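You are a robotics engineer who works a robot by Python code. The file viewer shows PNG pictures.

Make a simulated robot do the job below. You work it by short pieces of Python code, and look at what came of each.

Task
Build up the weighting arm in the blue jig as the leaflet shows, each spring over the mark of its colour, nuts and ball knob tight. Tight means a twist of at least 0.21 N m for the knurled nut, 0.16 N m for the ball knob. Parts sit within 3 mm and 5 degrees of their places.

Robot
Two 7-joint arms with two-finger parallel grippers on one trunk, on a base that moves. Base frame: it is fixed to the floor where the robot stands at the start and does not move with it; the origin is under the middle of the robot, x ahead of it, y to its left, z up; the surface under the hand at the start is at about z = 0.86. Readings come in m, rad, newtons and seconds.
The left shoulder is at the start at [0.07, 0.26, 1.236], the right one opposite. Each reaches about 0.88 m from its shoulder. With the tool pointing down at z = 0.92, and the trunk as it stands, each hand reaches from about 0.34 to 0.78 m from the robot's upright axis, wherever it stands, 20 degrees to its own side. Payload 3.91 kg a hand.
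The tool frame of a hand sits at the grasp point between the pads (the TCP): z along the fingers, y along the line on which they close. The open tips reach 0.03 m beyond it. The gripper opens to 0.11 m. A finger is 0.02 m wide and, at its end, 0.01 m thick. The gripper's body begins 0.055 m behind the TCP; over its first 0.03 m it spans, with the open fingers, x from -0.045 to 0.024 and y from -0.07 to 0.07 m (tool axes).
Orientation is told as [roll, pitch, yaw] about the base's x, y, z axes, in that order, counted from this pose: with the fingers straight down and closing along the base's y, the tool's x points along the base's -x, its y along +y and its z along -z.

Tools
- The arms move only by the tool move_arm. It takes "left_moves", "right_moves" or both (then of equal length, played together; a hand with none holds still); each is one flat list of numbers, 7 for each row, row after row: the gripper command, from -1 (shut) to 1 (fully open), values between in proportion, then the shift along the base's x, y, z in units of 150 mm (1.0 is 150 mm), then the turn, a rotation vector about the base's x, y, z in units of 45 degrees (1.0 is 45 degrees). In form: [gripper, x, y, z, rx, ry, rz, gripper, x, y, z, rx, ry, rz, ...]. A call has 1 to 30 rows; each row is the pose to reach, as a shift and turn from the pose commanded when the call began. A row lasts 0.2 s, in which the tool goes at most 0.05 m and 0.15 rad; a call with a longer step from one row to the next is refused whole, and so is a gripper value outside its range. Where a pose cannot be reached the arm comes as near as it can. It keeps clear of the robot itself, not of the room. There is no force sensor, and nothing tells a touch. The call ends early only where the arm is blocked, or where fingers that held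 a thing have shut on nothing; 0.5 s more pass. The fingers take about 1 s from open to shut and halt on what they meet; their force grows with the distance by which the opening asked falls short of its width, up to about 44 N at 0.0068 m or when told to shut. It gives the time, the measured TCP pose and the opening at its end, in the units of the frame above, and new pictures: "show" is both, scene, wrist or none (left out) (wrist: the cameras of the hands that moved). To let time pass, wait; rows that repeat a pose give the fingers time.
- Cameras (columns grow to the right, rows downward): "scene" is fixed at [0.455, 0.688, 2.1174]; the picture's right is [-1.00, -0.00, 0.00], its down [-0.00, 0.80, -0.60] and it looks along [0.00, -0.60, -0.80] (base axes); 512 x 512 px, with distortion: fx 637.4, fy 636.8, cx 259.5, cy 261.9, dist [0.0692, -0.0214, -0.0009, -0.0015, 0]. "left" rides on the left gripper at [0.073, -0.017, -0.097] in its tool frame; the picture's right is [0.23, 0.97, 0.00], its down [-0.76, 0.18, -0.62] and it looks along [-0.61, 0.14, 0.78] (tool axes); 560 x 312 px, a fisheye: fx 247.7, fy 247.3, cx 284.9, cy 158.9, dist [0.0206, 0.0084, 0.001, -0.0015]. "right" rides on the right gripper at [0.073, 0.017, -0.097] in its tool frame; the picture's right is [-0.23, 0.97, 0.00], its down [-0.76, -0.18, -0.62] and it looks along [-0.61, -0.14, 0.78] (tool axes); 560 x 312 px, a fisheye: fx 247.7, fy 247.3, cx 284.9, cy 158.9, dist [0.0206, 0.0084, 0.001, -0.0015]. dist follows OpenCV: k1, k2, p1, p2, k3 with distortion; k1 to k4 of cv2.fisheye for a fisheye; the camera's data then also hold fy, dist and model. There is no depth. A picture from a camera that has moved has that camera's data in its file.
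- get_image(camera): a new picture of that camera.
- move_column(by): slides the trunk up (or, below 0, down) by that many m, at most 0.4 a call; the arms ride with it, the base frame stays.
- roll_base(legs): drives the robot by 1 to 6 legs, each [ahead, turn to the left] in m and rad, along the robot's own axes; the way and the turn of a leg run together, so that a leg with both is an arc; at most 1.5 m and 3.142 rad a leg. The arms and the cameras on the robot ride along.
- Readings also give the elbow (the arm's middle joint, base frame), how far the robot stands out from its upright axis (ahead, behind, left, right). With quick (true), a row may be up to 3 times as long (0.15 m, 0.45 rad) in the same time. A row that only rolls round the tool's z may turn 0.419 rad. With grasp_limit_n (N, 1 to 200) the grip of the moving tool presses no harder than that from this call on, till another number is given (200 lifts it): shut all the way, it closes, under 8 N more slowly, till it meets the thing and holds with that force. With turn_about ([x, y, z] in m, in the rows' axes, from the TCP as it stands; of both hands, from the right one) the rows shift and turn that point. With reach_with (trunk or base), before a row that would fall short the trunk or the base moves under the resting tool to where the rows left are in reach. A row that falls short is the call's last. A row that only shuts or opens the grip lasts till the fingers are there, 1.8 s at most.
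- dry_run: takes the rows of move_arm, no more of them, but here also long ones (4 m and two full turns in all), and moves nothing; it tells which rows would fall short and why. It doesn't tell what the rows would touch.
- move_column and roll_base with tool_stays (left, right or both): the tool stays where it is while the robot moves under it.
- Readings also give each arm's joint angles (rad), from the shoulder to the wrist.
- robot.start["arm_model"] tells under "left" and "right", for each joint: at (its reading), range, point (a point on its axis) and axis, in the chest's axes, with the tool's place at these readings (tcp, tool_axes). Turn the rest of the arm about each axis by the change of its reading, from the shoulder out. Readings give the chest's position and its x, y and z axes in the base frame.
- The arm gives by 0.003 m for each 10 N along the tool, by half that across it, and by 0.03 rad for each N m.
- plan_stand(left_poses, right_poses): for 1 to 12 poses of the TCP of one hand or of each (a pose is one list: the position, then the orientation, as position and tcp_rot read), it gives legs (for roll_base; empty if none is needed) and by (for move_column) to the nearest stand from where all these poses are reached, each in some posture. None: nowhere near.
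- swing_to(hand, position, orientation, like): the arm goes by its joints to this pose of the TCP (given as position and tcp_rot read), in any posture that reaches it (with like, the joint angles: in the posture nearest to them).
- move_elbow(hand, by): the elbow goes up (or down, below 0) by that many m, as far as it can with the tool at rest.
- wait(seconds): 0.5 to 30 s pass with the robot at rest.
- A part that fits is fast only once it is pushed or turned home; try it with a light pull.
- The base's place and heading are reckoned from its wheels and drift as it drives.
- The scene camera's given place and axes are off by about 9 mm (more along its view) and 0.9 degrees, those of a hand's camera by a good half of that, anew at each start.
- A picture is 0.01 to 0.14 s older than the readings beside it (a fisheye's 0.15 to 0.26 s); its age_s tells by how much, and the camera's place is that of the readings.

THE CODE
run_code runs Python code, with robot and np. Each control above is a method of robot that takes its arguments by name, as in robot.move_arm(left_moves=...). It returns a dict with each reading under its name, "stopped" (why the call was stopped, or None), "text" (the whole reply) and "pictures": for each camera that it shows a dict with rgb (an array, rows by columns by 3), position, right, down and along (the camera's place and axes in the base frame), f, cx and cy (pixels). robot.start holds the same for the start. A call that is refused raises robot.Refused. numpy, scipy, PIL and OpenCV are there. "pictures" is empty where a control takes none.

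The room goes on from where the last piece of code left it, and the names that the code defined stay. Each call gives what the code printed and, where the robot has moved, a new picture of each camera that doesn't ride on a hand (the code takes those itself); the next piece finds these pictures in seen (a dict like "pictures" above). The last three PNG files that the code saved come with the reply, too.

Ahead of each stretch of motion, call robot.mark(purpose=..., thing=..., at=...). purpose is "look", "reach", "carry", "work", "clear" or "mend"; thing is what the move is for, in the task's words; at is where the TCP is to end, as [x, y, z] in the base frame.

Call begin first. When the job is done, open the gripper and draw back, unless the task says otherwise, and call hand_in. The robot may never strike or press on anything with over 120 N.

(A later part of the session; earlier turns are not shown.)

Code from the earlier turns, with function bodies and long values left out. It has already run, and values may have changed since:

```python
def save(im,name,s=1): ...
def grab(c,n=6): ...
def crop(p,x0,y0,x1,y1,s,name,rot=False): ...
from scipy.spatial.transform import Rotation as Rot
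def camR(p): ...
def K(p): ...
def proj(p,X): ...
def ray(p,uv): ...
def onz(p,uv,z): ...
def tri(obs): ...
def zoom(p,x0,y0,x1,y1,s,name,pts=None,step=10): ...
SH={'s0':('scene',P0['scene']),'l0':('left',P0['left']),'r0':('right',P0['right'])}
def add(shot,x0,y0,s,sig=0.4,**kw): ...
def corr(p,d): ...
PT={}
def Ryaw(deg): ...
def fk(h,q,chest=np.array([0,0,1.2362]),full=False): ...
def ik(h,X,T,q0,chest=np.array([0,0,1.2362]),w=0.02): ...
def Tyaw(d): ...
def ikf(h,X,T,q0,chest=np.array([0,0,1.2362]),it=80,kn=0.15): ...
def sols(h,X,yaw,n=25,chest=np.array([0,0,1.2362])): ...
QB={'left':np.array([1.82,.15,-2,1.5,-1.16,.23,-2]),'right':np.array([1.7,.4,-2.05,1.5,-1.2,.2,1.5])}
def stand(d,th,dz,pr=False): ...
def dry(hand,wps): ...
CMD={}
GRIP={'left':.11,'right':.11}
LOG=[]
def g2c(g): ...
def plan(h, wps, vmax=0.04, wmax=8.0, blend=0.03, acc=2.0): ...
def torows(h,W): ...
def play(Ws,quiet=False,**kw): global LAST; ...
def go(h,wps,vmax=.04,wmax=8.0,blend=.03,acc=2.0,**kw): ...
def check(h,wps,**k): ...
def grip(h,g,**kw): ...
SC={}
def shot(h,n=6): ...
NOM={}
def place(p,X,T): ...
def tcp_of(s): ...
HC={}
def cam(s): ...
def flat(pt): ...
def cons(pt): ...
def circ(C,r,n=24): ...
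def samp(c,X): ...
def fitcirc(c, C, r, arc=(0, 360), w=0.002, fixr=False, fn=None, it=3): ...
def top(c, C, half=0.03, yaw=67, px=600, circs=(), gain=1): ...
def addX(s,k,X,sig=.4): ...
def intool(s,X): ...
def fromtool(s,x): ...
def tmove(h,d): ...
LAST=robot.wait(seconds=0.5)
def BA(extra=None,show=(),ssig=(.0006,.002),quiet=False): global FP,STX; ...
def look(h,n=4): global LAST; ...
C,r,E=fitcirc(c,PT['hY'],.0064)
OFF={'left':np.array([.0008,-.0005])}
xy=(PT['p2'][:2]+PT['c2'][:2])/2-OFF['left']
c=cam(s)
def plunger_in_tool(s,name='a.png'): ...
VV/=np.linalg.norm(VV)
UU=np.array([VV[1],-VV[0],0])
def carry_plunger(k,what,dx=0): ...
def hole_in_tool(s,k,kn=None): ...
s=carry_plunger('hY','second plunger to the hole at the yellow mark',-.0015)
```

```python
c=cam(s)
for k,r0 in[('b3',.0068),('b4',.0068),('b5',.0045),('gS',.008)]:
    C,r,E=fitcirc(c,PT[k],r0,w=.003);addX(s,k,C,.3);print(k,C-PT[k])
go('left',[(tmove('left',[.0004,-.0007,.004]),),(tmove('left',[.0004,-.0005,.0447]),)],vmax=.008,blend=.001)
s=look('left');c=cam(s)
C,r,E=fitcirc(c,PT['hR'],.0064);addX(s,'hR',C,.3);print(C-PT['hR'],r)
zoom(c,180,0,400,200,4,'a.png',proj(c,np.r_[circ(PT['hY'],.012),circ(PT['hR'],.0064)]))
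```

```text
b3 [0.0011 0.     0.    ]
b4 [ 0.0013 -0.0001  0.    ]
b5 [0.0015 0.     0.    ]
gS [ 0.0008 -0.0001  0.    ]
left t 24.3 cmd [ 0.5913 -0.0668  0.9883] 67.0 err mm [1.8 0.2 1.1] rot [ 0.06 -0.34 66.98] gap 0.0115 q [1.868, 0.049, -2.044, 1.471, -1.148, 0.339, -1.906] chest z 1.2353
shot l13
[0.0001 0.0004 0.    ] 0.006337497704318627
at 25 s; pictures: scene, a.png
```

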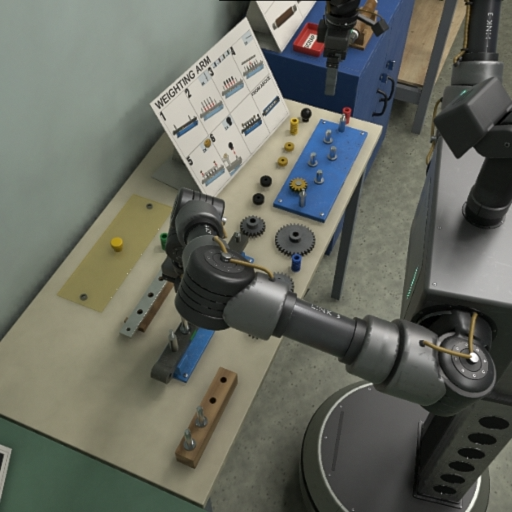

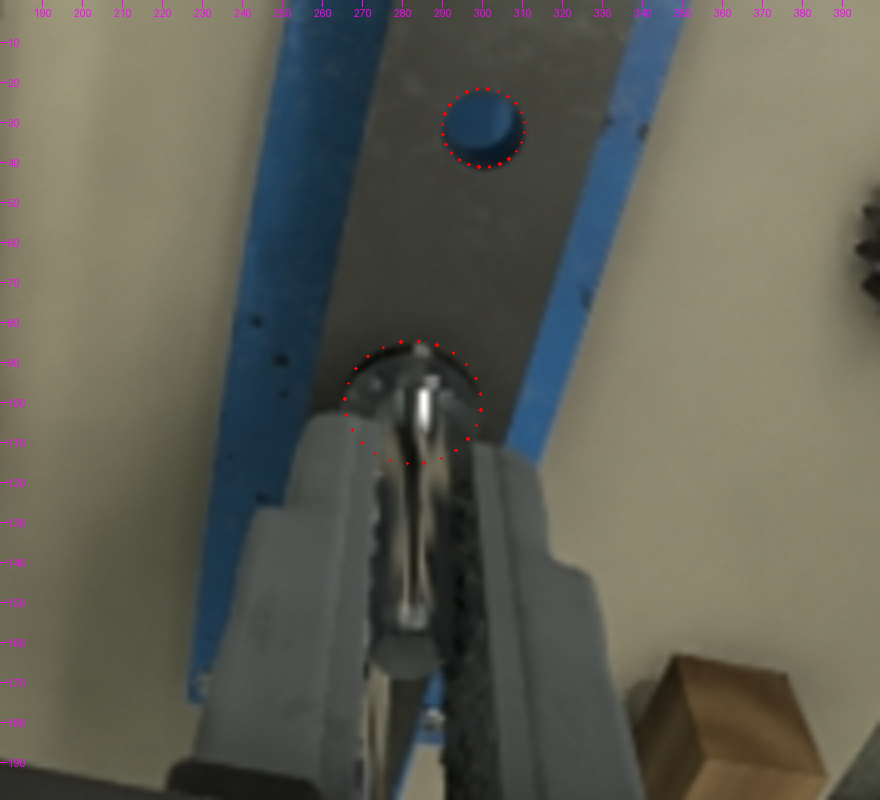

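```python
def next_plunger(prev,what,xy):
    robot.mark(purpose='clear',thing=prev,at=[*map(float,CMD['left'][0][:2]),1.05])
    grip('left',.032)
    s=shot('left',2);c=cam(s);zoom(c,200,60,380,200,3,'b.png')
    xy=np.array(xy)-OFF['left']
    robot.mark(purpose='reach',thing=what,at=[*map(float,xy),0.968])
    go('left',[(np.r_[CMD['left'][0][:2],1.06],),(np.r_[xy,1.045],),(np.r_[xy,.968],)],vmax=.038,blend=.028)
    s=look('left');o=plunger_in_tool(s);return s,o
s,o=next_plunger('second plunger','third plunger',(.5654,.1805))
```

```text
left t 25.9 cmd [ 0.5913 -0.0668  0.9883] 67.0 err mm [-0.1 -0.3  0.2] rot [-0.06  0.23 66.92] gap 0.0326 q [1.866, 0.056, -2.039, 1.48, -1.143, 0.332, -1.902] chest z 1.2353
shot l14
left t 28.6 cmd [0.5646 0.181  0.968 ] 67.0 err mm [-2.1 -0.8  0.3] rot [-0.06  0.11 66.92] gap 0.0326 q [1.93, 0.689, -2.152, 2.026, -1.14, 0.099, -2.051] chest z 1.236
shot l15
top [-0.001  -0.001  -0.0045] 0.0052 [0.5654 0.1812 0.9729]
collar [-0.0012 -0.002   0.06  ] 0.012 [0.5664 0.1808 0.9084]
at 29 s; pictures: scene, b.png, a.png
```

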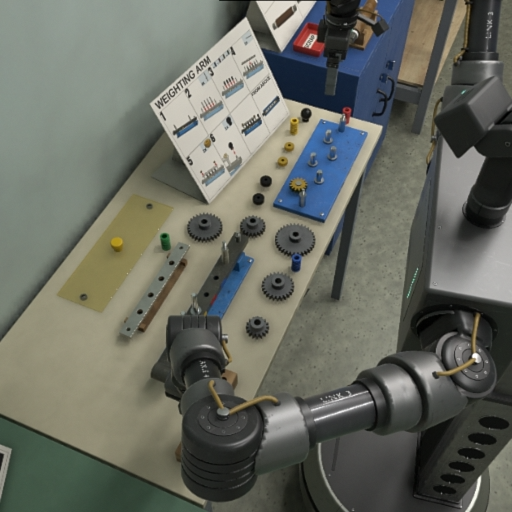

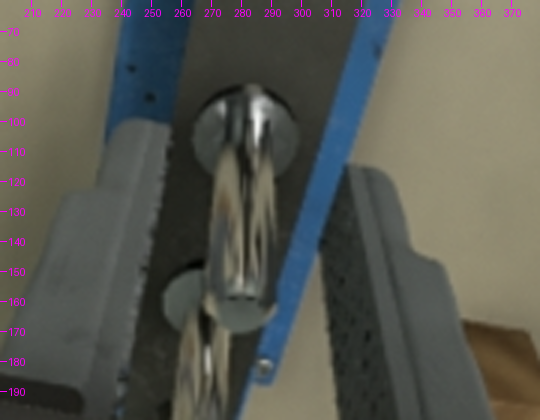

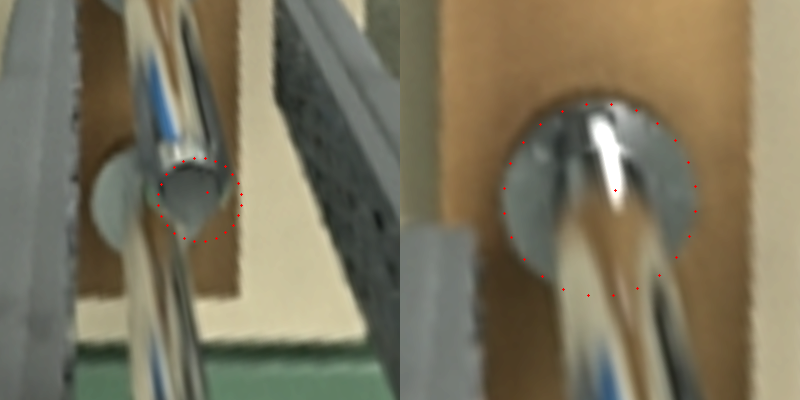

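```python
def close_at(h,d,n=20,g=None):
    X=tmove(h,d);y=CMD[h][1]
    return play({h:np.array([np.r_[X,y,GRIP[h]-.006 if g is None else g],np.r_[X,y,0]])},grasp_limit_n=n)
OFF['left']=np.array([.0003,-.0003])
def carry_plunger(k,what,dx=0):
    xy=PT[k][:2]-OFF['left']+dx*VV[:2]+[.0004,0]
    robot.mark(purpose='carry',thing=what,at=[*map(float,xy),0.988])
    go('left',[(np.r_[CMD['left'][0][:2],1.05],),(np.r_[xy,1.05]-.06*UU+.012*VV,),(np.r_[xy,1.045],),(np.r_[xy,1.033],)],vmax=.038,blend=[.025,.04,.008])
    return look('left')
close_at('left',[-.0005,-.0017,0])
s=carry_plunger('hR','third plunger to the hole at the red mark',-.0005)
d=hole_in_tool(s,'hR','hB');save(cam(s)['rgb'],'c.png',2);print(np.array(LAST['left_position'])-CMD['left'][0])
```

```text
left t 30.7 cmd [0.5664 0.1808 0.968 ] 67.0 err mm [-1.4 -1.5 -0.1] rot [ 0.06  0.23 66.92] gap 0.0115 q [1.929, 0.686, -2.15, 2.018, -1.14, 0.103, -2.056] chest z 1.236
left t 33.7 cmd [ 0.573  -0.1116  1.033 ] 67.0 err mm [ 2.  -1.9  0.6] rot [ 0.06  0.23 66.92] gap 0.0114 q [1.946, -0.054, -2.011, 1.407, -1.171, 0.443, -1.861] chest z 1.2356
shot l16
hB [-0.0005  0.0011  0.    ] 0.006272422041294983 hole by neighbour [-0.0018  0.002   0.1078]
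collar [ 0.0001 -0.0002  0.061 ] 0.012300004583216605
tip [-0.0003 -0.0002  0.099 ] 0.006399999887762525
delta [-0.0015  0.0022  0.0088]
[ 0.0008 -0.0009  0.001 ]
at 34 s; pictures: scene, a.png, c.png
```

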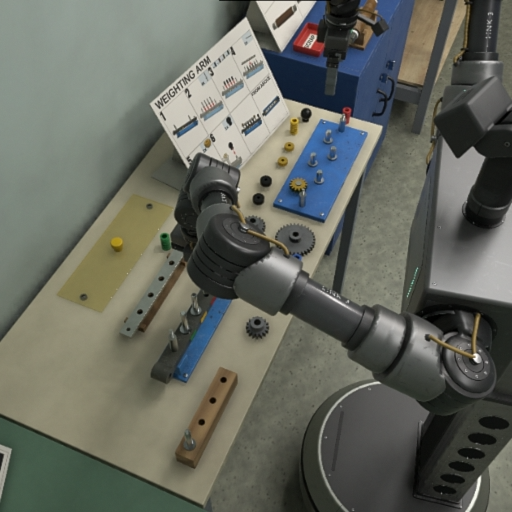

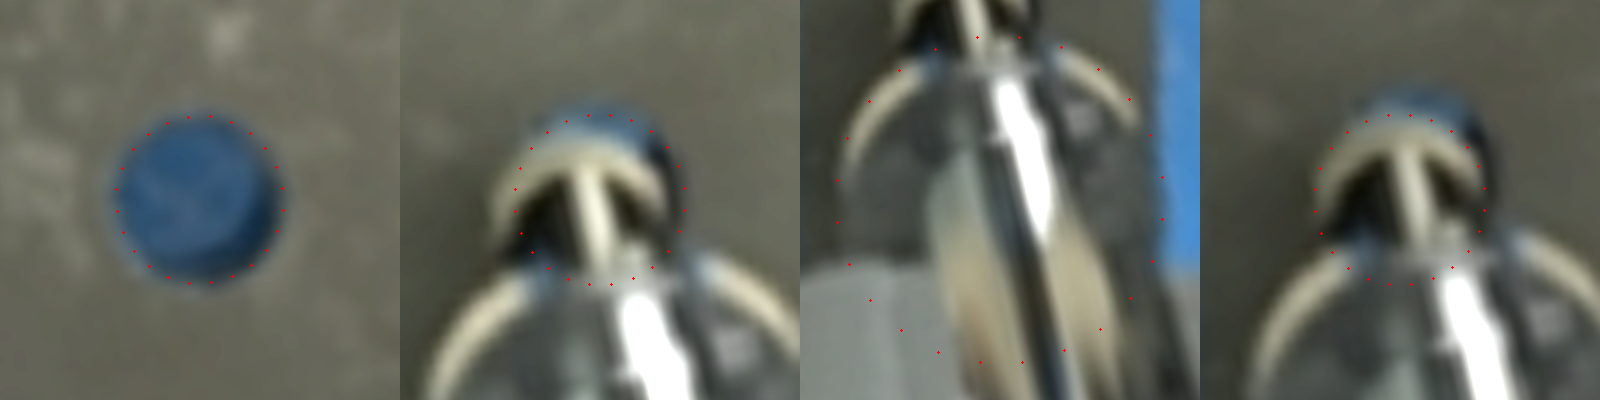

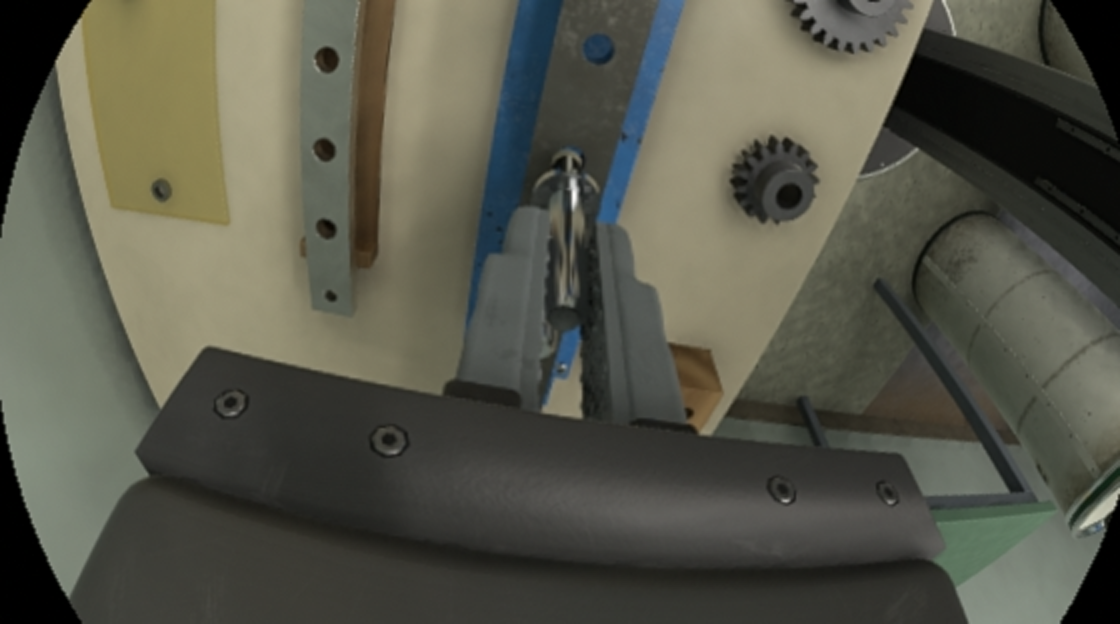

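```python
for h,cm,y,r in LOG:
    X,T=fk('left',r['left_joint angles'],np.zeros(3));Rb=np.array(r['chest axes']).T
    print(r['time_s'],np.round((np.array(r['right_position'])-CMD['right'][0])*1000,1),r['right_tcp_rot'],'| L',np.round((np.array(r['left_position'])-cm)*1000,1),'fk',np.round((Rb@X+r['chest position']-cm)*1000,1),r['left_tcp_rot'],r['chest position'])
for s_ in SC:
    cm,y,r=SC[s_];h,p=SH[s_];T=Rot.from_matrix(camR(p)@camR(NOM[h]).T);X=p['position']-T.apply(NOM[h]['position'])
    print(s_,r['time_s'],np.round((X-cm)*1000,1),np.round((np.array(r['left_position'])-cm)*1000,1),np.round((T*Rot.from_matrix(Tyaw(y)).inv()).as_rotvec()*1000,1),np.round((Rot.from_euler('xyz',r['left_tcp_rot'])*Ryaw(y).inv()).as_rotvec()*1000,1))
```

```text
4.7 [-0.2 -0.4 -0.8] [0.0, 0.0, -0.214] | L [ 0.4  0.7 -1.1] fk [ 0.7 -0.2 -0.2] [0.0, 0.0, 1.17] [0.0396, -0.0058, 1.2364]
6.2 [ 0.  -0.2 -0.7] [0.0, 0.0, -0.214] | L [ 0.8 -0.2 -0.6] fk [ 1.4 -1.  -0.1] [0.001, 0.0, 1.17] [0.0398, -0.0055, 1.236]
8.0 [-0.1 -0.2 -0.7] [0.0, 0.0, -0.214] | L [ 0.4 -0.2 -0.9] fk [ 1.  -1.5 -0.2] [0.004, -0.002, 1.17] [0.0397, -0.0055, 1.2359]
10.1 [-0.2 -0.3 -0.7] [0.0, 0.0, -0.214] | L [ 0.3  0.1 -1.5] fk [ 1.9 -0.7 -0.7] [0.0, -0.002, 1.17] [0.0398, -0.0048, 1.2354]
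11.0 [ 0.4 -0.6  0. ] [0.0, 0.0, -0.214] | L [ 1.2 -1.  -1.2] fk [ 1.5 -1.  -0.6] [-0.001, -0.002, 1.17] [0.0401, -0.0049, 1.2354]
13.4 [ 0.4 -0.6  0. ] [0.0, 0.0, -0.214] | L [ 0.9 -0.5 -0.7] fk [ 0.7 -0.6 -0.2] [-0.004, -0.005, 1.17] [0.0401, -0.0049, 1.2354]
14.4 [ 0.  -0.8  0. ] [0.0, 0.0, -0.214] | L [ 1.  -1.  -0.8] fk [ 0.9 -1.6 -0.1] [0.002, 0.001, 1.169] [0.0397, -0.005, 1.2354]
17.2 [ 0.1 -0.7  0. ] [0.0, 0.0, -0.214] | L [ 1.1 -0.3 -0.6] fk [ 0.9 -0.9 -0.8] [0.0, 0.0, 1.169] [0.0398, -0.005, 1.2357]
19.4 [ 0.1 -0.7  0. ] [0.0, 0.0, -0.214] | L [ 1.1  0.1 -0.8] fk [ 0.5 -0.1 -1.5] [0.0, 0.0, 1.169] [0.0398, -0.005, 1.2357]
22.1 [ 0.1 -0.4  0.2] [0.0, 0.0, -0.214] | L [-0.3  0.1 -0.2] fk [ 0.3  1.2 -0.1] [0.002, -0.001, 1.169] [0.0397, -0.0047, 1.2353]
24.3 [ 0.4 -0.1  0.2] [0.0, 0.0, -0.214] | L [1.8 0.2 1.1] fk [ 1.6 -0.3  0.9] [0.001, -0.006, 1.169] [0.04, -0.0045, 1.2353]
25.9 [ 0.  -0.7  0. ] [0.0, 0.0, -0.214] | L [-0.1 -0.3  0.2] fk [ 0.6 -1.   0.6] [-0.001, 0.004, 1.168] [0.0398, -0.0049, 1.2353]
28.6 [-0.7 -1.1  0.1] [0.0, 0.0, -0.214] | L [-2.1 -0.8  0.3] fk [-1.5 -0.7  0.8] [-0.001, 0.002, 1.168] [0.0393, -0.0044, 1.236]
30.7 [-0.4 -1.3 -0.1] [0.0, 0.0, -0.214] | L [-1.4 -1.5 -0.1] fk [-1.1 -1.8  1.1] [0.001, 0.004, 1.168] [0.0397, -0.0045, 1.236]
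33.7 [-0.4 -1.1  0.1] [0.0, 0.0, -0.214] | L [ 2.  -1.9  0.6] fk [ 2.4 -0.7  0.5] [0.001, 0.004, 1.168] [0.0397, -0.0043, 1.2356]
l2 4.7 [ 0.1 -0.4 -0.2] [ 0.4  0.7 -1.1] [-2.6  0.8  1. ] [0.  0.  0.6]
l3 6.2 [ 2.2 -0.9 -1.7] [ 0.8 -0.2 -0.6] [ 0.1  3.7 -1.6] [0.4 0.9 0.6]
l4 8.0 [ 1.3 -0.7 -0.8] [ 0.4 -0.2 -0.9] [2.4 1.9 0.2] [3.4 2.9 0.6]
l5 10.1 [ 1.8 -2.3  0.5] [ 0.3  0.1 -1.5] [ 3.1  0.2 -0.4] [ 1.8 -0.8  0.6]
l6 11.0 [ 2.6 -2.6 -1. ] [ 1.2 -1.  -1.2] [ 1.1 -1.5 -1.5] [ 1.5 -1.7  0.6]
l7 11.0 [ 2.6 -2.6 -1. ] [ 1.2 -1.  -1.2] [ 1.1 -1.5 -1.5] [ 1.5 -1.7  0.6]
l8 11.5 [ 2.5 -2.4 -0.6] [ 1.  -1.  -0.8] [ 1.1 -2.1 -1.6] [ 1.5 -1.7  0.6]
l9 13.9 [ 0.8 -2.4 -0.3] [ 0.8 -0.5 -0.7] [ 3.  -5.6 -0.8] [ 3.  -5.6  0.6]
l10 14.4 [1.2 0.7 0.6] [ 1.  -1.  -0.8] [3.1 6.3 0.7] [-0.1  2.2 -0.4]
l11 17.7 [ 0.8 -0.5 -0.5] [ 1.1 -0.1 -0.5] [ 1.3  0.3 -0.7] [ 0.   0.  -0.4]
l12 22.6 [1.2 0.7 0.5] [-0.  -0.2  0.1] [ 0.5 -0.3 -1.1] [ 0.   0.  -0.4]
l13 24.8 [ 1.1 -0.6  1. ] [1.8 0.1 1. ] [ 5.   0.1 -0.8] [ 5.9 -1.4 -0.4]
l14 25.9 [ 1.1 -1.   0.4] [-0.1 -0.3  0.2] [-2.  -1.2 -2. ] [-4.1  0.6 -1.4]
l15 29.1 [ 0.3 -0.6  1.1] [-2.  -0.5  0.4] [-1.7 -1.6 -2. ] [-4.1  0.6 -1.4]
l16 34.2 [ 1.8 -2.   0.7] [ 0.8 -0.9  1. ] [-2.2 -1.5  0.7] [-4.1  0.6 -1.4]
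at 34 s; pictures: none, as the robot has not moved
```

```python
c=cam(s)
for k,r0 in[('b2',.0068),('b3',.0068),('b4',.0068),('b5',.0045),('gS',.008)]:
    C,r,E=fitcirc(c,PT[k],r0,w=.003);addX(s,k,C,.3);print(k,C-PT[k])
go('left',[(tmove('left',[-.0005,.0017,.004]),),(tmove('left',[-.0005,.0016,.0452]),)],vmax=.008,blend=.001)
s=look('left');c=cam(s)
C,r,E=fitcirc(c,PT['hB'],.0064);addX(s,'hB',C,.3);print(C-PT['hB'],r)
zoom(c,180,0,400,200,4,'a.png',proj(c,np.r_[circ(PT['hR'],.012),circ(PT['hB'],.0064)]))
```

```text
b2 [-0.0006  0.0014  0.    ]
b3 [-0.0005  0.0012  0.    ]
b4 [-0.0001  0.0011  0.    ]
b5 [-0.0002  0.0014  0.    ]
gS [-0.0001  0.0007  0.    ]
left t 36.2 cmd [ 0.5717 -0.1105  0.9878] 67.0 err mm [ 1.8 -0.4  0.5] rot [-0.06  0.11 66.92] gap 0.0114 q [1.866, -0.056, -2.039, 1.415, -1.131, 0.363, -1.845] chest z 1.2356
shot l17
[-0.      0.0007  0.    ] 0.0062814294160154225
at 37 s; pictures: scene, a.png
```

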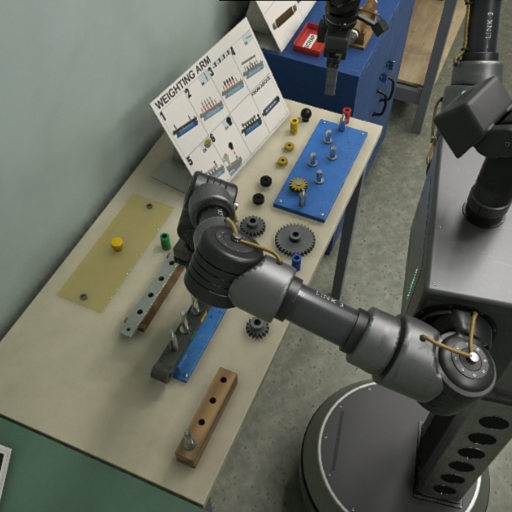

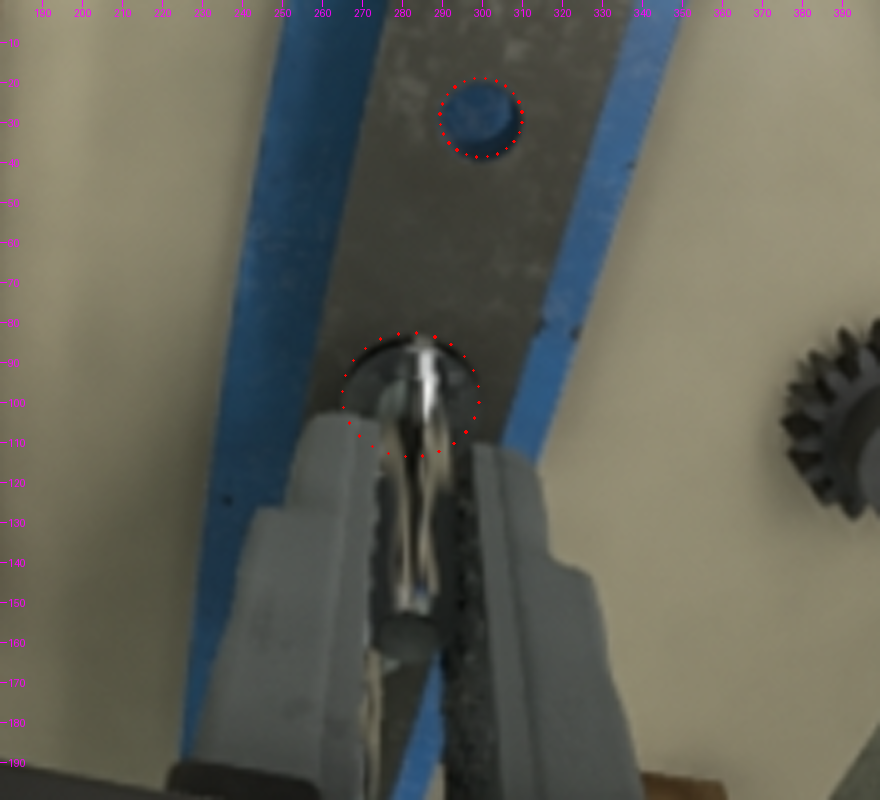

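```python
s,o=next_plunger('third plunger','fourth plunger',(.5856,.2266))
```

```text
left t 37.6 cmd [ 0.5717 -0.1105  0.9878] 67.0 err mm [ 0.4  0.1 -0.7] rot [ 0.06  0.11 66.92] gap 0.0324 q [1.866, -0.054, -2.037, 1.421, -1.131, 0.361, -1.843] chest z 1.2356
shot l18
left t 41.1 cmd [0.5853 0.2269 0.968 ] 67.0 err mm [ 2.3  1.6 -0.6] rot [ 0.06  0.11 66.92] gap 0.0324 q [1.953, 0.777, -2.204, 1.937, -1.141, 0.127, -2.227] chest z 1.2362
shot l19
top [ 0.001   0.0022 -0.0045] 0.0041 [0.5837 0.227  0.972 ]
collar [-0.0004 -0.0003  0.06  ] 0.0122 [0.5864 0.2272 0.9075]
at 42 s; pictures: scene, b.png, a.png
```

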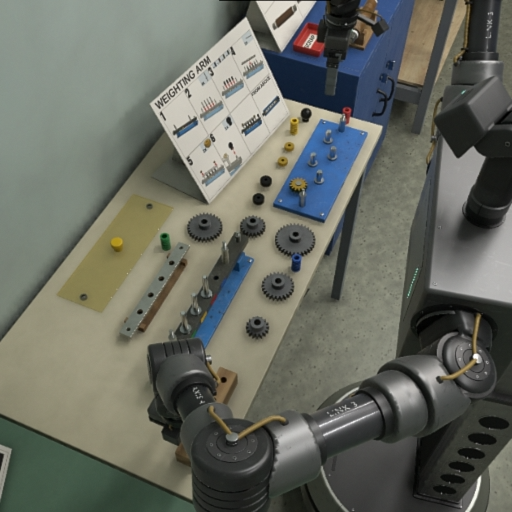

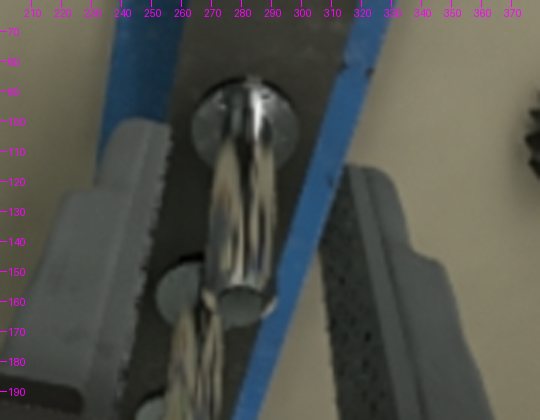

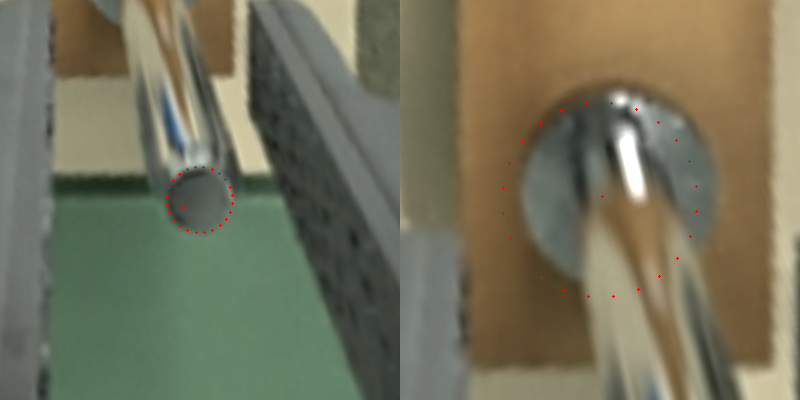

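```python
close_at('left',[.001,.002,0])
s=carry_plunger('hB','fourth plunger to the hole at the blue mark',0)
c=cam(s)
for k,r0 in[('b1',.0068),('b2',.0068),('b3',.0068),('b4',.0068),('g3',.008),('gS',.008)]:
    C,r,E=fitcirc(c,PT[k],r0,w=.003);addX(s,k,C,.3);print(k,C-PT[k])
BA(cons,['hB','hG','stR','b0','b5'],quiet=True)
d=hole_in_tool(s,'hB');save(cam(s)['rgb'],'c.png',2.5);c=cam(s)
zoom(c,240,0,360,110,8,'b.png',proj(c,np.r_[circ(PT['stR'],.003),circ(PT['stR']-[0,0,.023],.008)]))
```

```text
left t 43.2 cmd [0.5831 0.2268 0.968 ] 67.0 err mm [-0.3 -0.5 -0.9] rot [-0.06  0.11 66.92] gap 0.0115 q [1.955, 0.78, -2.203, 1.953, -1.141, 0.122, -2.215] chest z 1.2361
left t 46.9 cmd [ 0.5539 -0.1573  1.033 ] 67.0 err mm [ 0.4 -1.2 -0.2] rot [ 0.06  0.11 66.92] gap 0.0115 q [1.936, -0.175, -1.995, 1.311, -1.182, 0.471, -1.827] chest z 1.2368
shot l20
b1 [0.0003 0.0012 0.    ]
b2 [0.0005 0.0011 0.    ]
b3 [0.0008 0.0008 0.    ]
b4 [0.0011 0.0009 0.    ]
g3 [0.001  0.0008 0.    ]
gS [0.0013 0.0007 0.    ]
cost 40.1 371 FP [-0.0002  0.0008 -0.0002] stand [0.     0.0016 0.0031]
left [0.0014 0.0022 0.0018 0.0068 0.0004 0.0005] [0.0003 0.0005 0.001  0.002  0.002  0.0018]
right [-0.     -0.0041  0.0081 -0.0041  0.0056  0.006 ] [0.0004 0.0006 0.0009 0.0028 0.0025 0.0021]
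l17 [ 0.1 -0.2 -0.  -0.2 -0.1  0.1] 
l20 [-0.4 -0.4  0.2 -1.1  1.   0.6] 
hB [ 0.5538 -0.1572  0.9258] [0.4 0.5 1.2]
hG [ 0.612  -0.019   0.9257] [0.4 0.5 1.2]
stR [ 0.5345 -0.2033  0.9985] [0.5 0.5 1.3]
b0 [ 0.6466 -0.272   0.8872] [0.6 0.6 1.2]
b5 [ 0.7434 -0.0414  0.8872] [0.5 0.6 1.2]
collar [ 0.0008 -0.0001  0.061 ] 0.012300002164898443
tip [ 0.0004 -0.      0.099 ] 0.006399998789505094
delta [-0.0016  0.0007  0.0087]
at 47 s; pictures: scene, a.png, c.png, b.png
```

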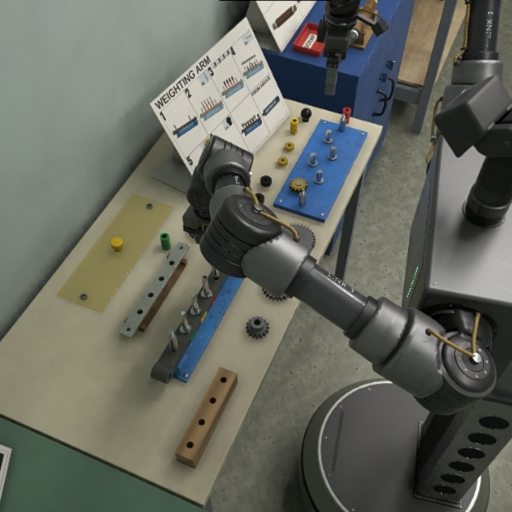

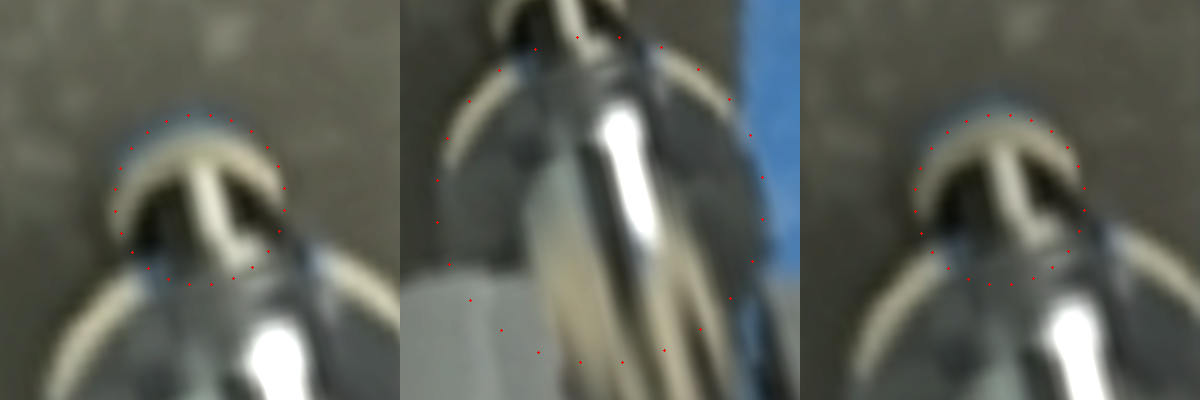

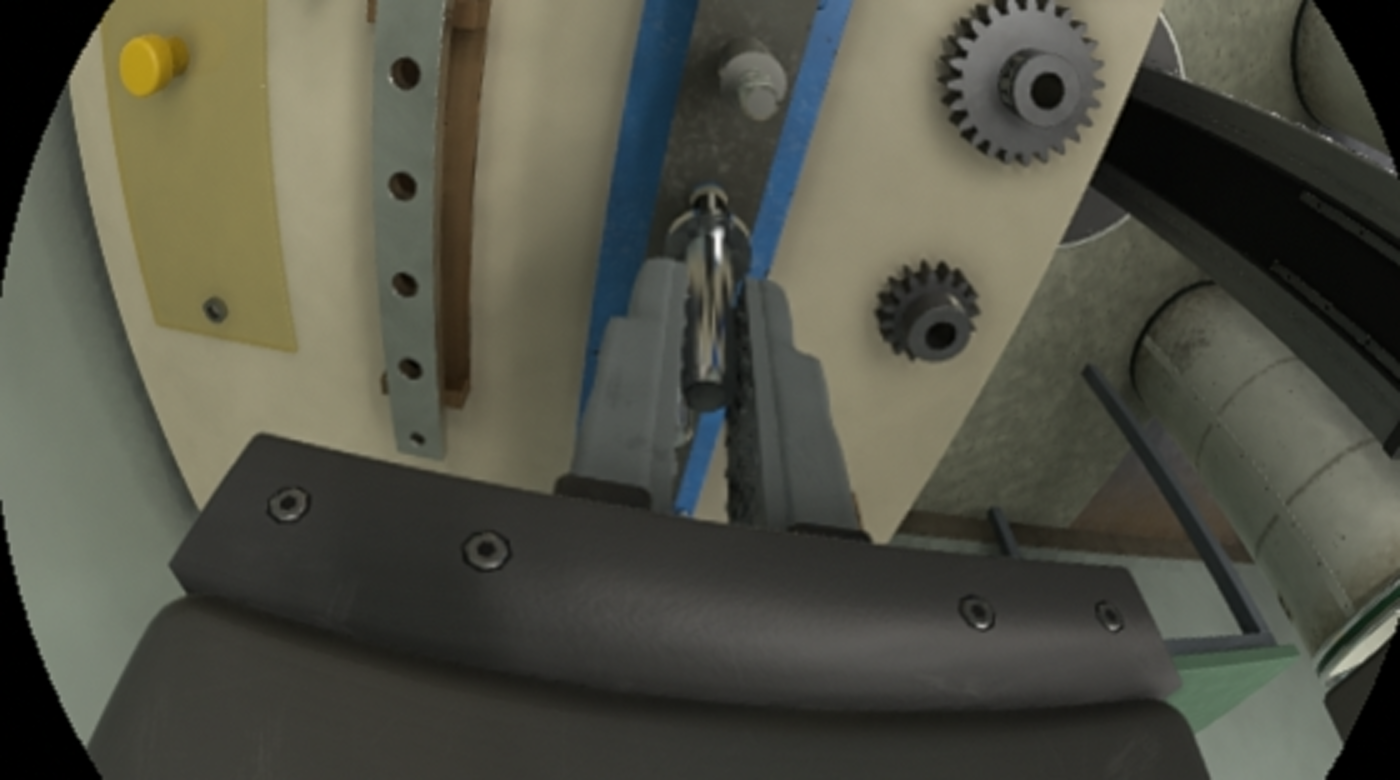

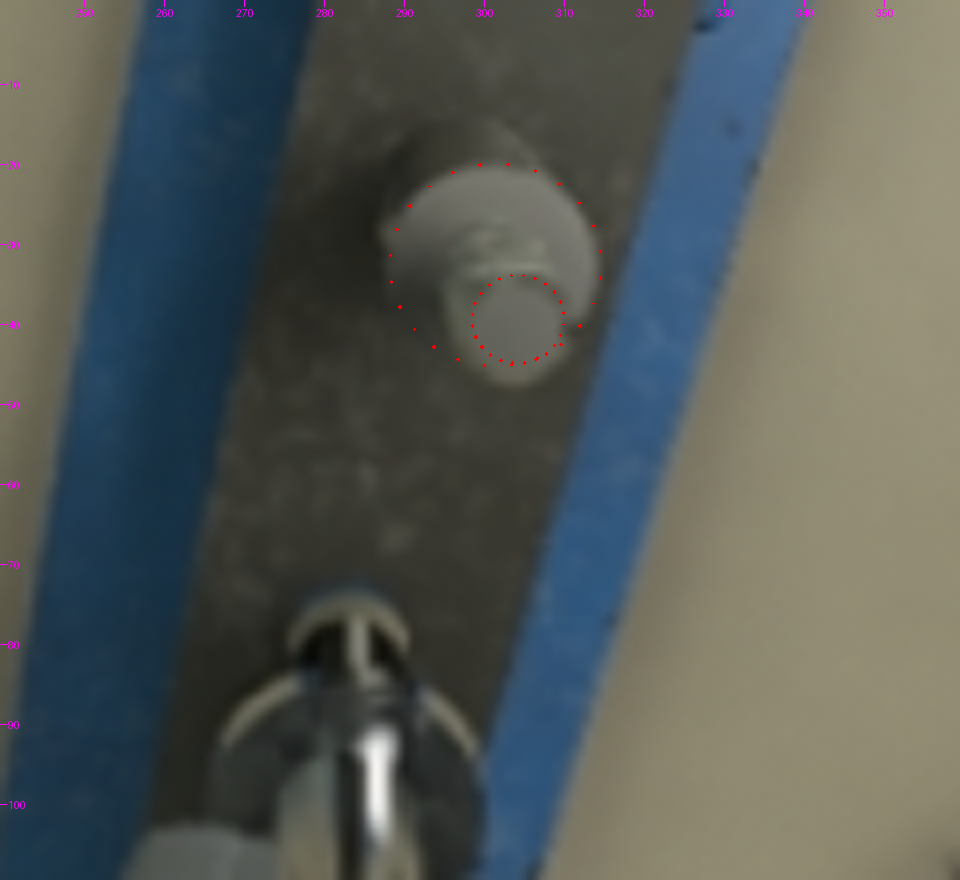

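```python
add(s,240,0,8,stR=(513,323))
go('left',[(tmove('left',[-.0011,.0004,.004]),),(tmove('left',[-.0011,.0004,.0452]),)],vmax=.008,blend=.001)
s=look('left');c=cam(s)
zoom(c,180,0,400,200,6,'a.png',proj(c,np.r_[circ(PT['hB'],.012),circ(PT['stR'],.004),circ(PT['stR']-[0,0,.023],.008)]))
```

```text
left t 49.2 cmd [ 0.5539 -0.1561  0.9878] 67.0 err mm [ 0.6 -2.1  1.4] rot [ 0.06  0.11 67.04] gap 0.0115 q [1.854, -0.178, -2.032, 1.306, -1.14, 0.4, -1.82] chest z 1.2368
shot l21
at 50 s; pictures: scene, a.png
```

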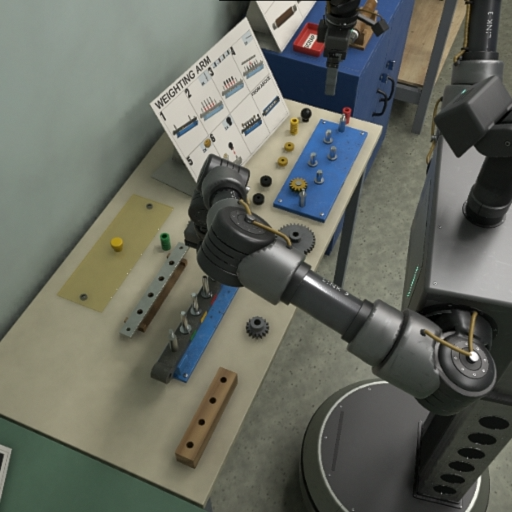

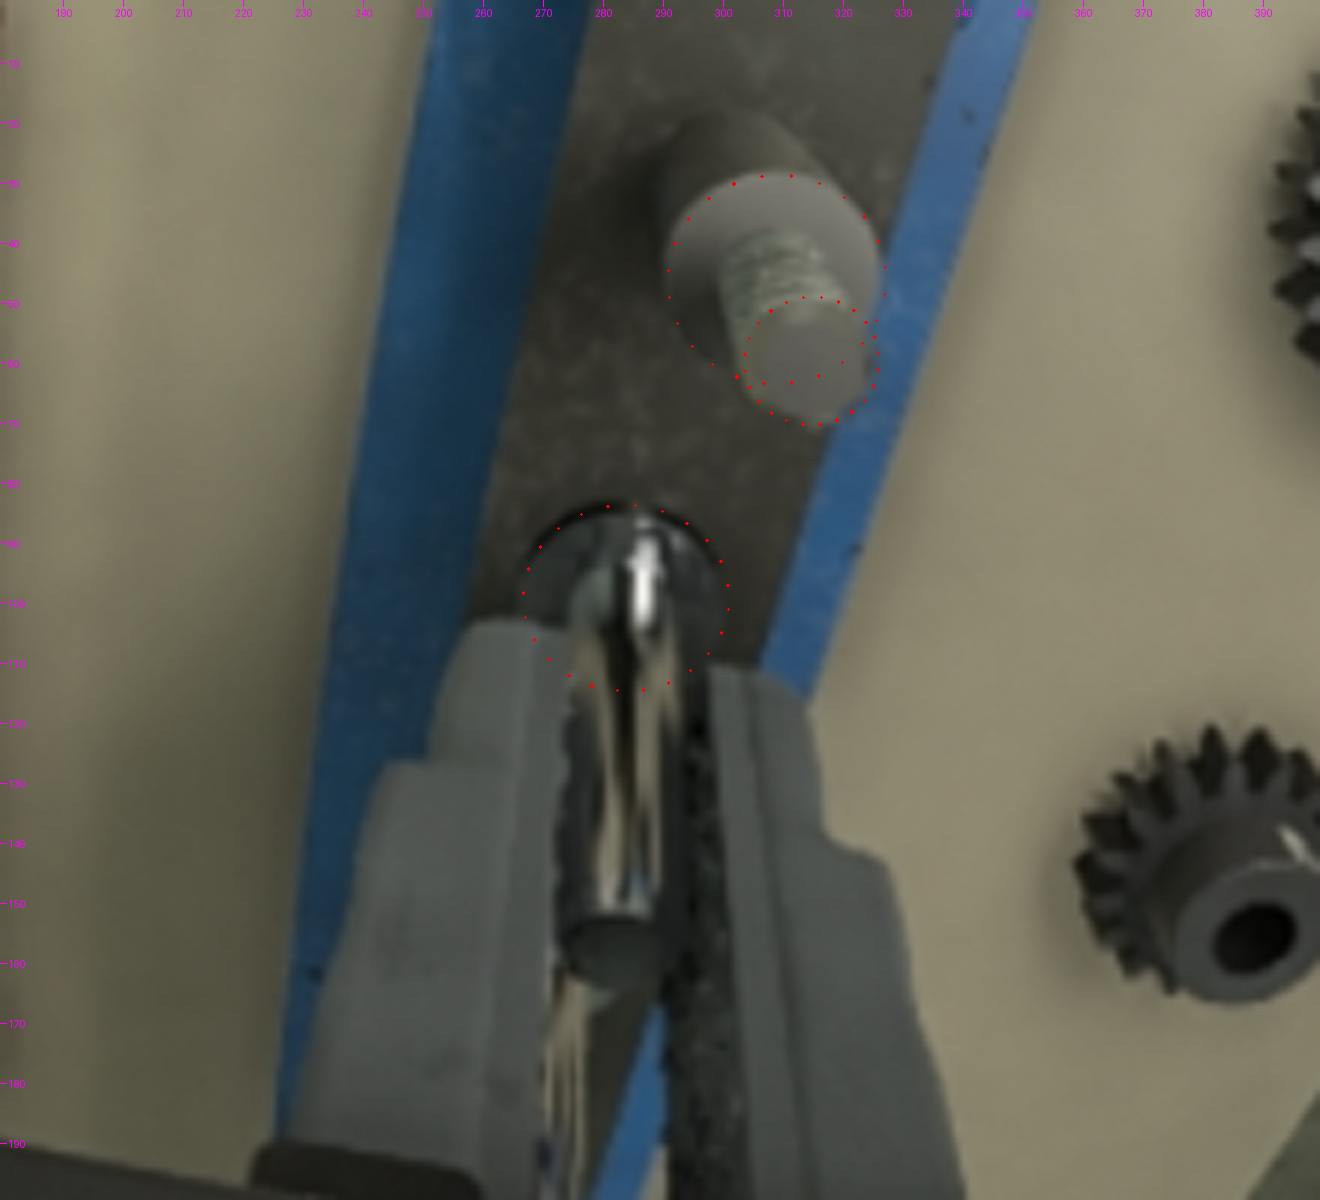

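```python
add('l21',180,0,6,stR=(811,362),shR=(774,276));add('l20',240,0,8,shR=(492,266));add('l2',65,0,7,sig=.6,shL=(497,402));add('l3',0,0,2.5,sig=.7,shL=(152,246))
BA(cons,['hB','stR','shR','shL','stL','stK','sB','sR','sY','sG','nA','nB','ball'],quiet=True)
def uv2(u,v,z): return UU*u+VV*v+[0,0,z]
print({k:np.round([PT[k]@UU,PT[k]@VV],3) for k in['stL','stR','stK','sG','sB','sR','sY','ball','nA','nB','b2']})
for u,v,z,yaw in[(.47,.45,1.05,180),(.45,.44,1.06,170),(.45,.44,1.06,200),(.5,.47,1.06,190),(.42,.42,1.06,190),(.42,.42,1.06,215)]:
    X=uv2(u,v,z);c=place(HC['left'],X,Tyaw(yaw));print((u,v,z,yaw),X,np.round(proj(c,[PT['stL'],PT['hY']+[0,0,.06],PT['stR'],PT['stK']])).tolist(),ikf('left',X-[.04,0,0],Tyaw(yaw),QB['left']))
for yaw in[67,30,-23]:
    check('right',[(np.r_[PT['sB'][:2],1.0],yaw,.05),(np.r_[PT['sB'][:2],.91],)])
S=cam('s0');R1=cam('r1')
print('leaflet',tri([(S,(246.3,17.2)),(cam('r0'),(75.5,217.5))]),onz(S,[(209,203.5),(289,112.5)],.862))
```

```text
cost 40.5 377 FP [-0.0002  0.0008 -0.0002] stand [-0.      0.0016  0.0031]
left [0.0015 0.0022 0.0018 0.0065 0.0002 0.0004] [0.0003 0.0005 0.001  0.0018 0.0019 0.0017]
right [-0.     -0.0041  0.0081 -0.0042  0.0056  0.0059] [0.0004 0.0006 0.0009 0.0028 0.0025 0.0021]
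l20 [-0.6 -0.5  0.2 -0.6  0.3  0.5] 
l21 [ 0.1  0.1  0.  -0.  -0.   0. ] 
hB [ 0.5539 -0.1572  0.9257] [0.3 0.5 1.2]
stR [ 0.5346 -0.2033  0.9986] [0.4 0.5 1.2]
shR [ 0.5344 -0.2027  0.9707] [0.5 1.4 6.8]
shL [0.6306 0.0269 0.9748] [1.7 0.6 2.1]
stL [0.6313 0.0272 0.9986] [0.5 0.5 1.2]
stK [ 0.5089 -0.2671  0.952 ] [1.4 1.3 2.2]
sB [ 0.3677 -0.2346  0.9037] [0.6 0.7 1.3]
sR [ 0.2122 -0.7687  0.9037] [1.4 1.6 1.3]
sY [ 0.3633 -0.7212  0.9037] [1.3 1.4 1.3]
sG [ 0.6875 -0.2951  0.9037] [1.  0.9 1.3]
nA [ 0.3781 -0.6509  0.8753] [1.2 1.3 1.8]
nB [ 0.3969 -0.5914  0.8753] [1.1 1.2 1.8]
ball [ 0.3283 -0.7747  0.8839] [1.6 3.1 3.4]
{'stL': array([0.572, 0.269]), 'stR': array([0.572, 0.019]), 'stK': array([ 0.573, -0.05 ]), 'sG': array([ 0.748, -0.007]), 'sB': array([ 0.43 , -0.074]), 'sR': array([ 0.493, -0.627]), 'sY': array([ 0.614, -0.525]), 'ball': array([ 0.602, -0.588]), 'nA': array([ 0.6  , -0.454]), 'nB': array([ 0.595, -0.392]), 'b2': array([0.702, 0.099])}
(0.47, 0.45, 1.05, 180) [0.6073 0.2336 1.05  ] [[502.0, 142.0], [515.0, 176.0], [534.0, 219.0], [525.0, 211.0]] (array([ 2.0081,  0.4372, -2.0897,  1.614 , -1.2311,  0.3798, -0.4324]), np.float64(1.9679752133954243e-16))
(0.45, 0.44, 1.06, 170) [0.585  0.2321 1.06  ] [[520.0, 81.0], [542.0, 122.0], [569.0, 170.0], [559.0, 165.0]] (array([ 2.0473,  0.4673, -2.0809,  1.7237, -1.2282,  0.3749, -0.5334]), np.float64(5.45634231862531e-16))
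(0.45, 0.44, 1.06, 200) [0.585  0.2321 1.06  ] [[470.0, 175.0], [468.0, 213.0], [471.0, 258.0], [463.0, 251.0]] (array([ 2.0473,  0.4673, -2.0808,  1.7238, -1.2282,  0.3749, -0.0097]), np.float64(4.4080716967918237e-16))
(0.5, 0.47, 1.06, 190) [0.6427 0.2405 1.06  ] [[459.0, 189.0], [469.0, 217.0], [484.0, 254.0], [478.0, 245.0]] (array([ 2.0017,  0.378 , -2.126 ,  1.419 , -1.2486,  0.4515, -0.3939]), np.float64(3.787895513313591e-16))
(0.42, 0.42, 1.06, 190) [0.5496 0.2253 1.06  ] [[510.0, 118.0], [512.0, 167.0], [520.0, 221.0], [508.0, 216.0]] (array([ 2.0683,  0.5022, -2.0547,  1.8868, -1.2188,  0.3404, -0.0574]), np.float64(2.390867275986976e-16))
(0.42, 0.42, 1.06, 215) [0.5496 0.2253 1.06  ] [[460.0, 188.0], [444.0, 229.0], [433.0, 277.0], [422.0, 270.0]] (array([ 2.0683,  0.5022, -2.0547,  1.8869, -1.2188,  0.3404,  0.3791]), np.float64(4.712390494126664e-16))
15 right hand would fall short: row 10, 11, 12, 13, 14, 15 (row 10: joint 1, 2 at its end (1 is at the shoulder); short by 0.013 m and 0.035 rad; another posture of the arm reaches the last pose; with reach_with the robot looks for a place from which the rows are in reach)
14 right hand would fall short: row 9, 10, 11, 12, 13, 14 (row 9: joint 1, 2 at its end (1 is at the shoulder); short by 0.006 m and 0.017 rad; another posture of the arm reaches the last pose; with reach_with the robot looks for a place from which the rows are in reach)
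14 right hand would fall short: row 5, 6, 7, 8, 9, 10, 11, 12, 13, 14 (row 5: joint 2, 7 at its end (1 is at the shoulder); short by 0.02 m and 0.017 rad; another posture of the arm reaches the last pose; with reach_with the robot looks for a place from which the rows are in reach)
leaflet (array([ 0.4988, -0.8652,  1.1279]), [array([ 0.1, -0.5]), array([ 0.5, -0.3])]) [[ 0.5895 -0.4387  0.862 ]
 [ 0.3747 -0.8019  0.862 ]]
at 50 s; pictures: scene
```

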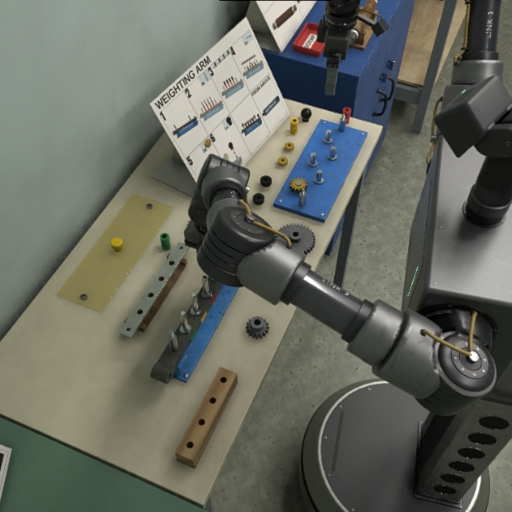

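```python
B1=np.array([.0397,-.0047,0]);Rb1=Rot.from_euler('z',-.2147).as_matrix()
def parkpose(u,v,z,yaw,tx,ty=0):
    return uv2(u,v,z),Tyaw(yaw)@Rot.from_rotvec(np.radians([tx,ty,0])).as_matrix()
for a in[(.45,.42,1.03,170,-25,-10),(.45,.43,1.02,160,-30,-20),(.44,.43,1.02,160,-25,-25),(.44,.43,1.02,140,-20,-35),(.44,.43,1.02,120,-20,-35)]:
    X,T=parkpose(*a);c=place(HC['left'],X,T);q,e=ikf('left',X-B1,T,QB['left'])
    print(a,np.round([c['position']@UU,c['position']@VV,c['position'][2]],3),np.round(proj(c,[PT['stL'],PT['hY']+[0,0,.06],PT['stR'],PT['stK']])).tolist(),np.round(q,2),round(e,4),np.round(fk('left',q,full=True)[2][[3,5]]+B1,2).tolist(),Rb1@(X-B1)+B1)
```

```text
(0.45, 0.42, 1.03, 170, -25, -10) [0.522 0.489 1.098] [[479.0, 36.0], [488.0, 65.0], [506.0, 99.0], [493.0, 91.0]] [ 1.85  0.6  -1.96  1.54 -1.14  0.67 -0.73] 0.0 [[0.43, 0.45, 1.31], [0.62, 0.29, 1.2]] [0.6115 0.0941 1.03  ]
(0.45, 0.43, 1.02, 160, -30, -20) [0.544 0.489 1.068] [[511.0, 6.0], [516.0, 25.0], [533.0, 54.0], [518.0, 40.0]] [ 1.87  0.38 -2.26  1.23 -1.19  1.08 -1.12] 0.0 [[0.46, 0.37, 1.32], [0.67, 0.29, 1.17]] [0.6172 0.1023 1.02  ]
(0.44, 0.43, 1.02, 160, -25, -25) [0.54  0.482 1.064] [[547.0, 11.0], [549.0, 32.0], [562.0, 65.0], [548.0, 49.0]] [ 1.9   0.29 -2.38  1.23 -1.22  1.12 -1.14] 0.0 [[0.47, 0.34, 1.34], [0.67, 0.27, 1.17]] [0.609  0.1081 1.02  ]
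(0.44, 0.43, 1.02, 140, -20, -35) [0.557 0.433 1.049] [[645.0, -35.0], [653.0, -8.0], [671.0, 35.0], [657.0, 9.0]] [ 1.95 -0.1  -2.57  1.14 -1.23  1.41 -1.6 ] 0.1471 [[0.47, 0.2, 1.35], [0.67, 0.13, 1.19]] [0.609  0.1081 1.02  ]
(0.44, 0.43, 1.02, 120, -20, -35) [0.551 0.393 1.049] [[636.0, -135.0], [673.0, -87.0], [706.0, -25.0], [690.0, -58.0]] [ 1.9  -0.18 -2.57  1.06 -1.47  1.22 -2.07] 0.132 [[0.47, 0.17, 1.33], [0.66, 0.1, 1.18]] [0.609  0.1081 1.02  ]
at 50 s; pictures: none, as the robot has not moved
```

```python
X,T=parkpose(.45,.44,1.05,180,-25);print(proj(place(HC['left'],X,T),[PT['stL'],PT['stR'],PT['stK']]))
Xp=Rb1@(X-B1)+B1;yawp=180-12.3
W=plan('left',[(np.r_[CMD['left'][0][:2],1.04],67,.032),(np.r_[CMD['left'][0][:2],1.09]-.01*UU,80,.032),(Xp+[-.04,-.06,.03],yawp-22,.032),(Xp,yawp,.032)],wmax=8,blend=[.005,.03,.04]);W[:,4]=.032
rows=[]
for w in W:
    t=-25*(w[3]-67)/(yawp-67);Tt=Tyaw(w[3])@Rot.from_rotvec([np.radians(t),0,0]).as_matrix()
    rows+=[g2c(.032),*((w[:3]-CMD['left'][0])/.15),*(Rot.from_matrix(Tt@Tyaw(67).T).as_rotvec()/(np.pi/4))]
rows=[float(v) for v in rows];t=robot.dry_run(left_moves=rows)['text'];print(len(W),t)
assert 'every row' in t
robot.mark(purpose='clear',thing='fourth plunger',at=[*map(float,Xp)])
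grip('left',.032)
LAST=robot.move_arm(left_moves=rows);print(LAST['stopped'],LAST['left_position'],LAST['left_tcp_rot'])
del CMD['left']
tgt=np.r_[PT['sB'][:2],.985]
q,e=ikf('right',Rb1.T@(tgt-B1),Rb1.T@Tyaw(67),QB['right']);print(q,e)
robot.mark(purpose='reach',thing='blue spring',at=[*map(float,tgt[:2]),0.908])
try:
    LAST=robot.swing_to(hand='right',position=[*map(float,tgt)],orientation=[0,0,float(np.radians(67))],like=[*map(float,q)]);print(LAST['text'])
    CMD['right']=[tgt,67.]
except robot.Refused as e: print('refused',e)
s=look('right');save(cam(s)['rgb'],'a.png',2.5)
sl=shot('left');save(cam(sl)['rgb'],'b.png',2.5)
```

```text
[[442.6295  73.4484]
 [469.7743 137.6759]
 [457.775  133.3271]]
16 every row is in reach
left t 50.2 cmd [ 0.5539 -0.1561  0.9878] 67.0 err mm [ 0.8 -2.4  1.3] rot [ 0.06  0.11 67.04] gap 0.0324 q [1.854, -0.18, -2.032, 1.306, -1.14, 0.4, -1.82] chest z 1.2368
None [0.6255, 0.109, 1.0513] [0.439, 0.0, 2.932]
[ 1.9171  0.35   -1.9835  2.3771 -1.1397  0.0255  2.1514] 2.1820797861100046e-16
refused it found no way there; nothing moved
shot r22
shot l23
at 54 s; pictures: scene, a.png, b.png
```

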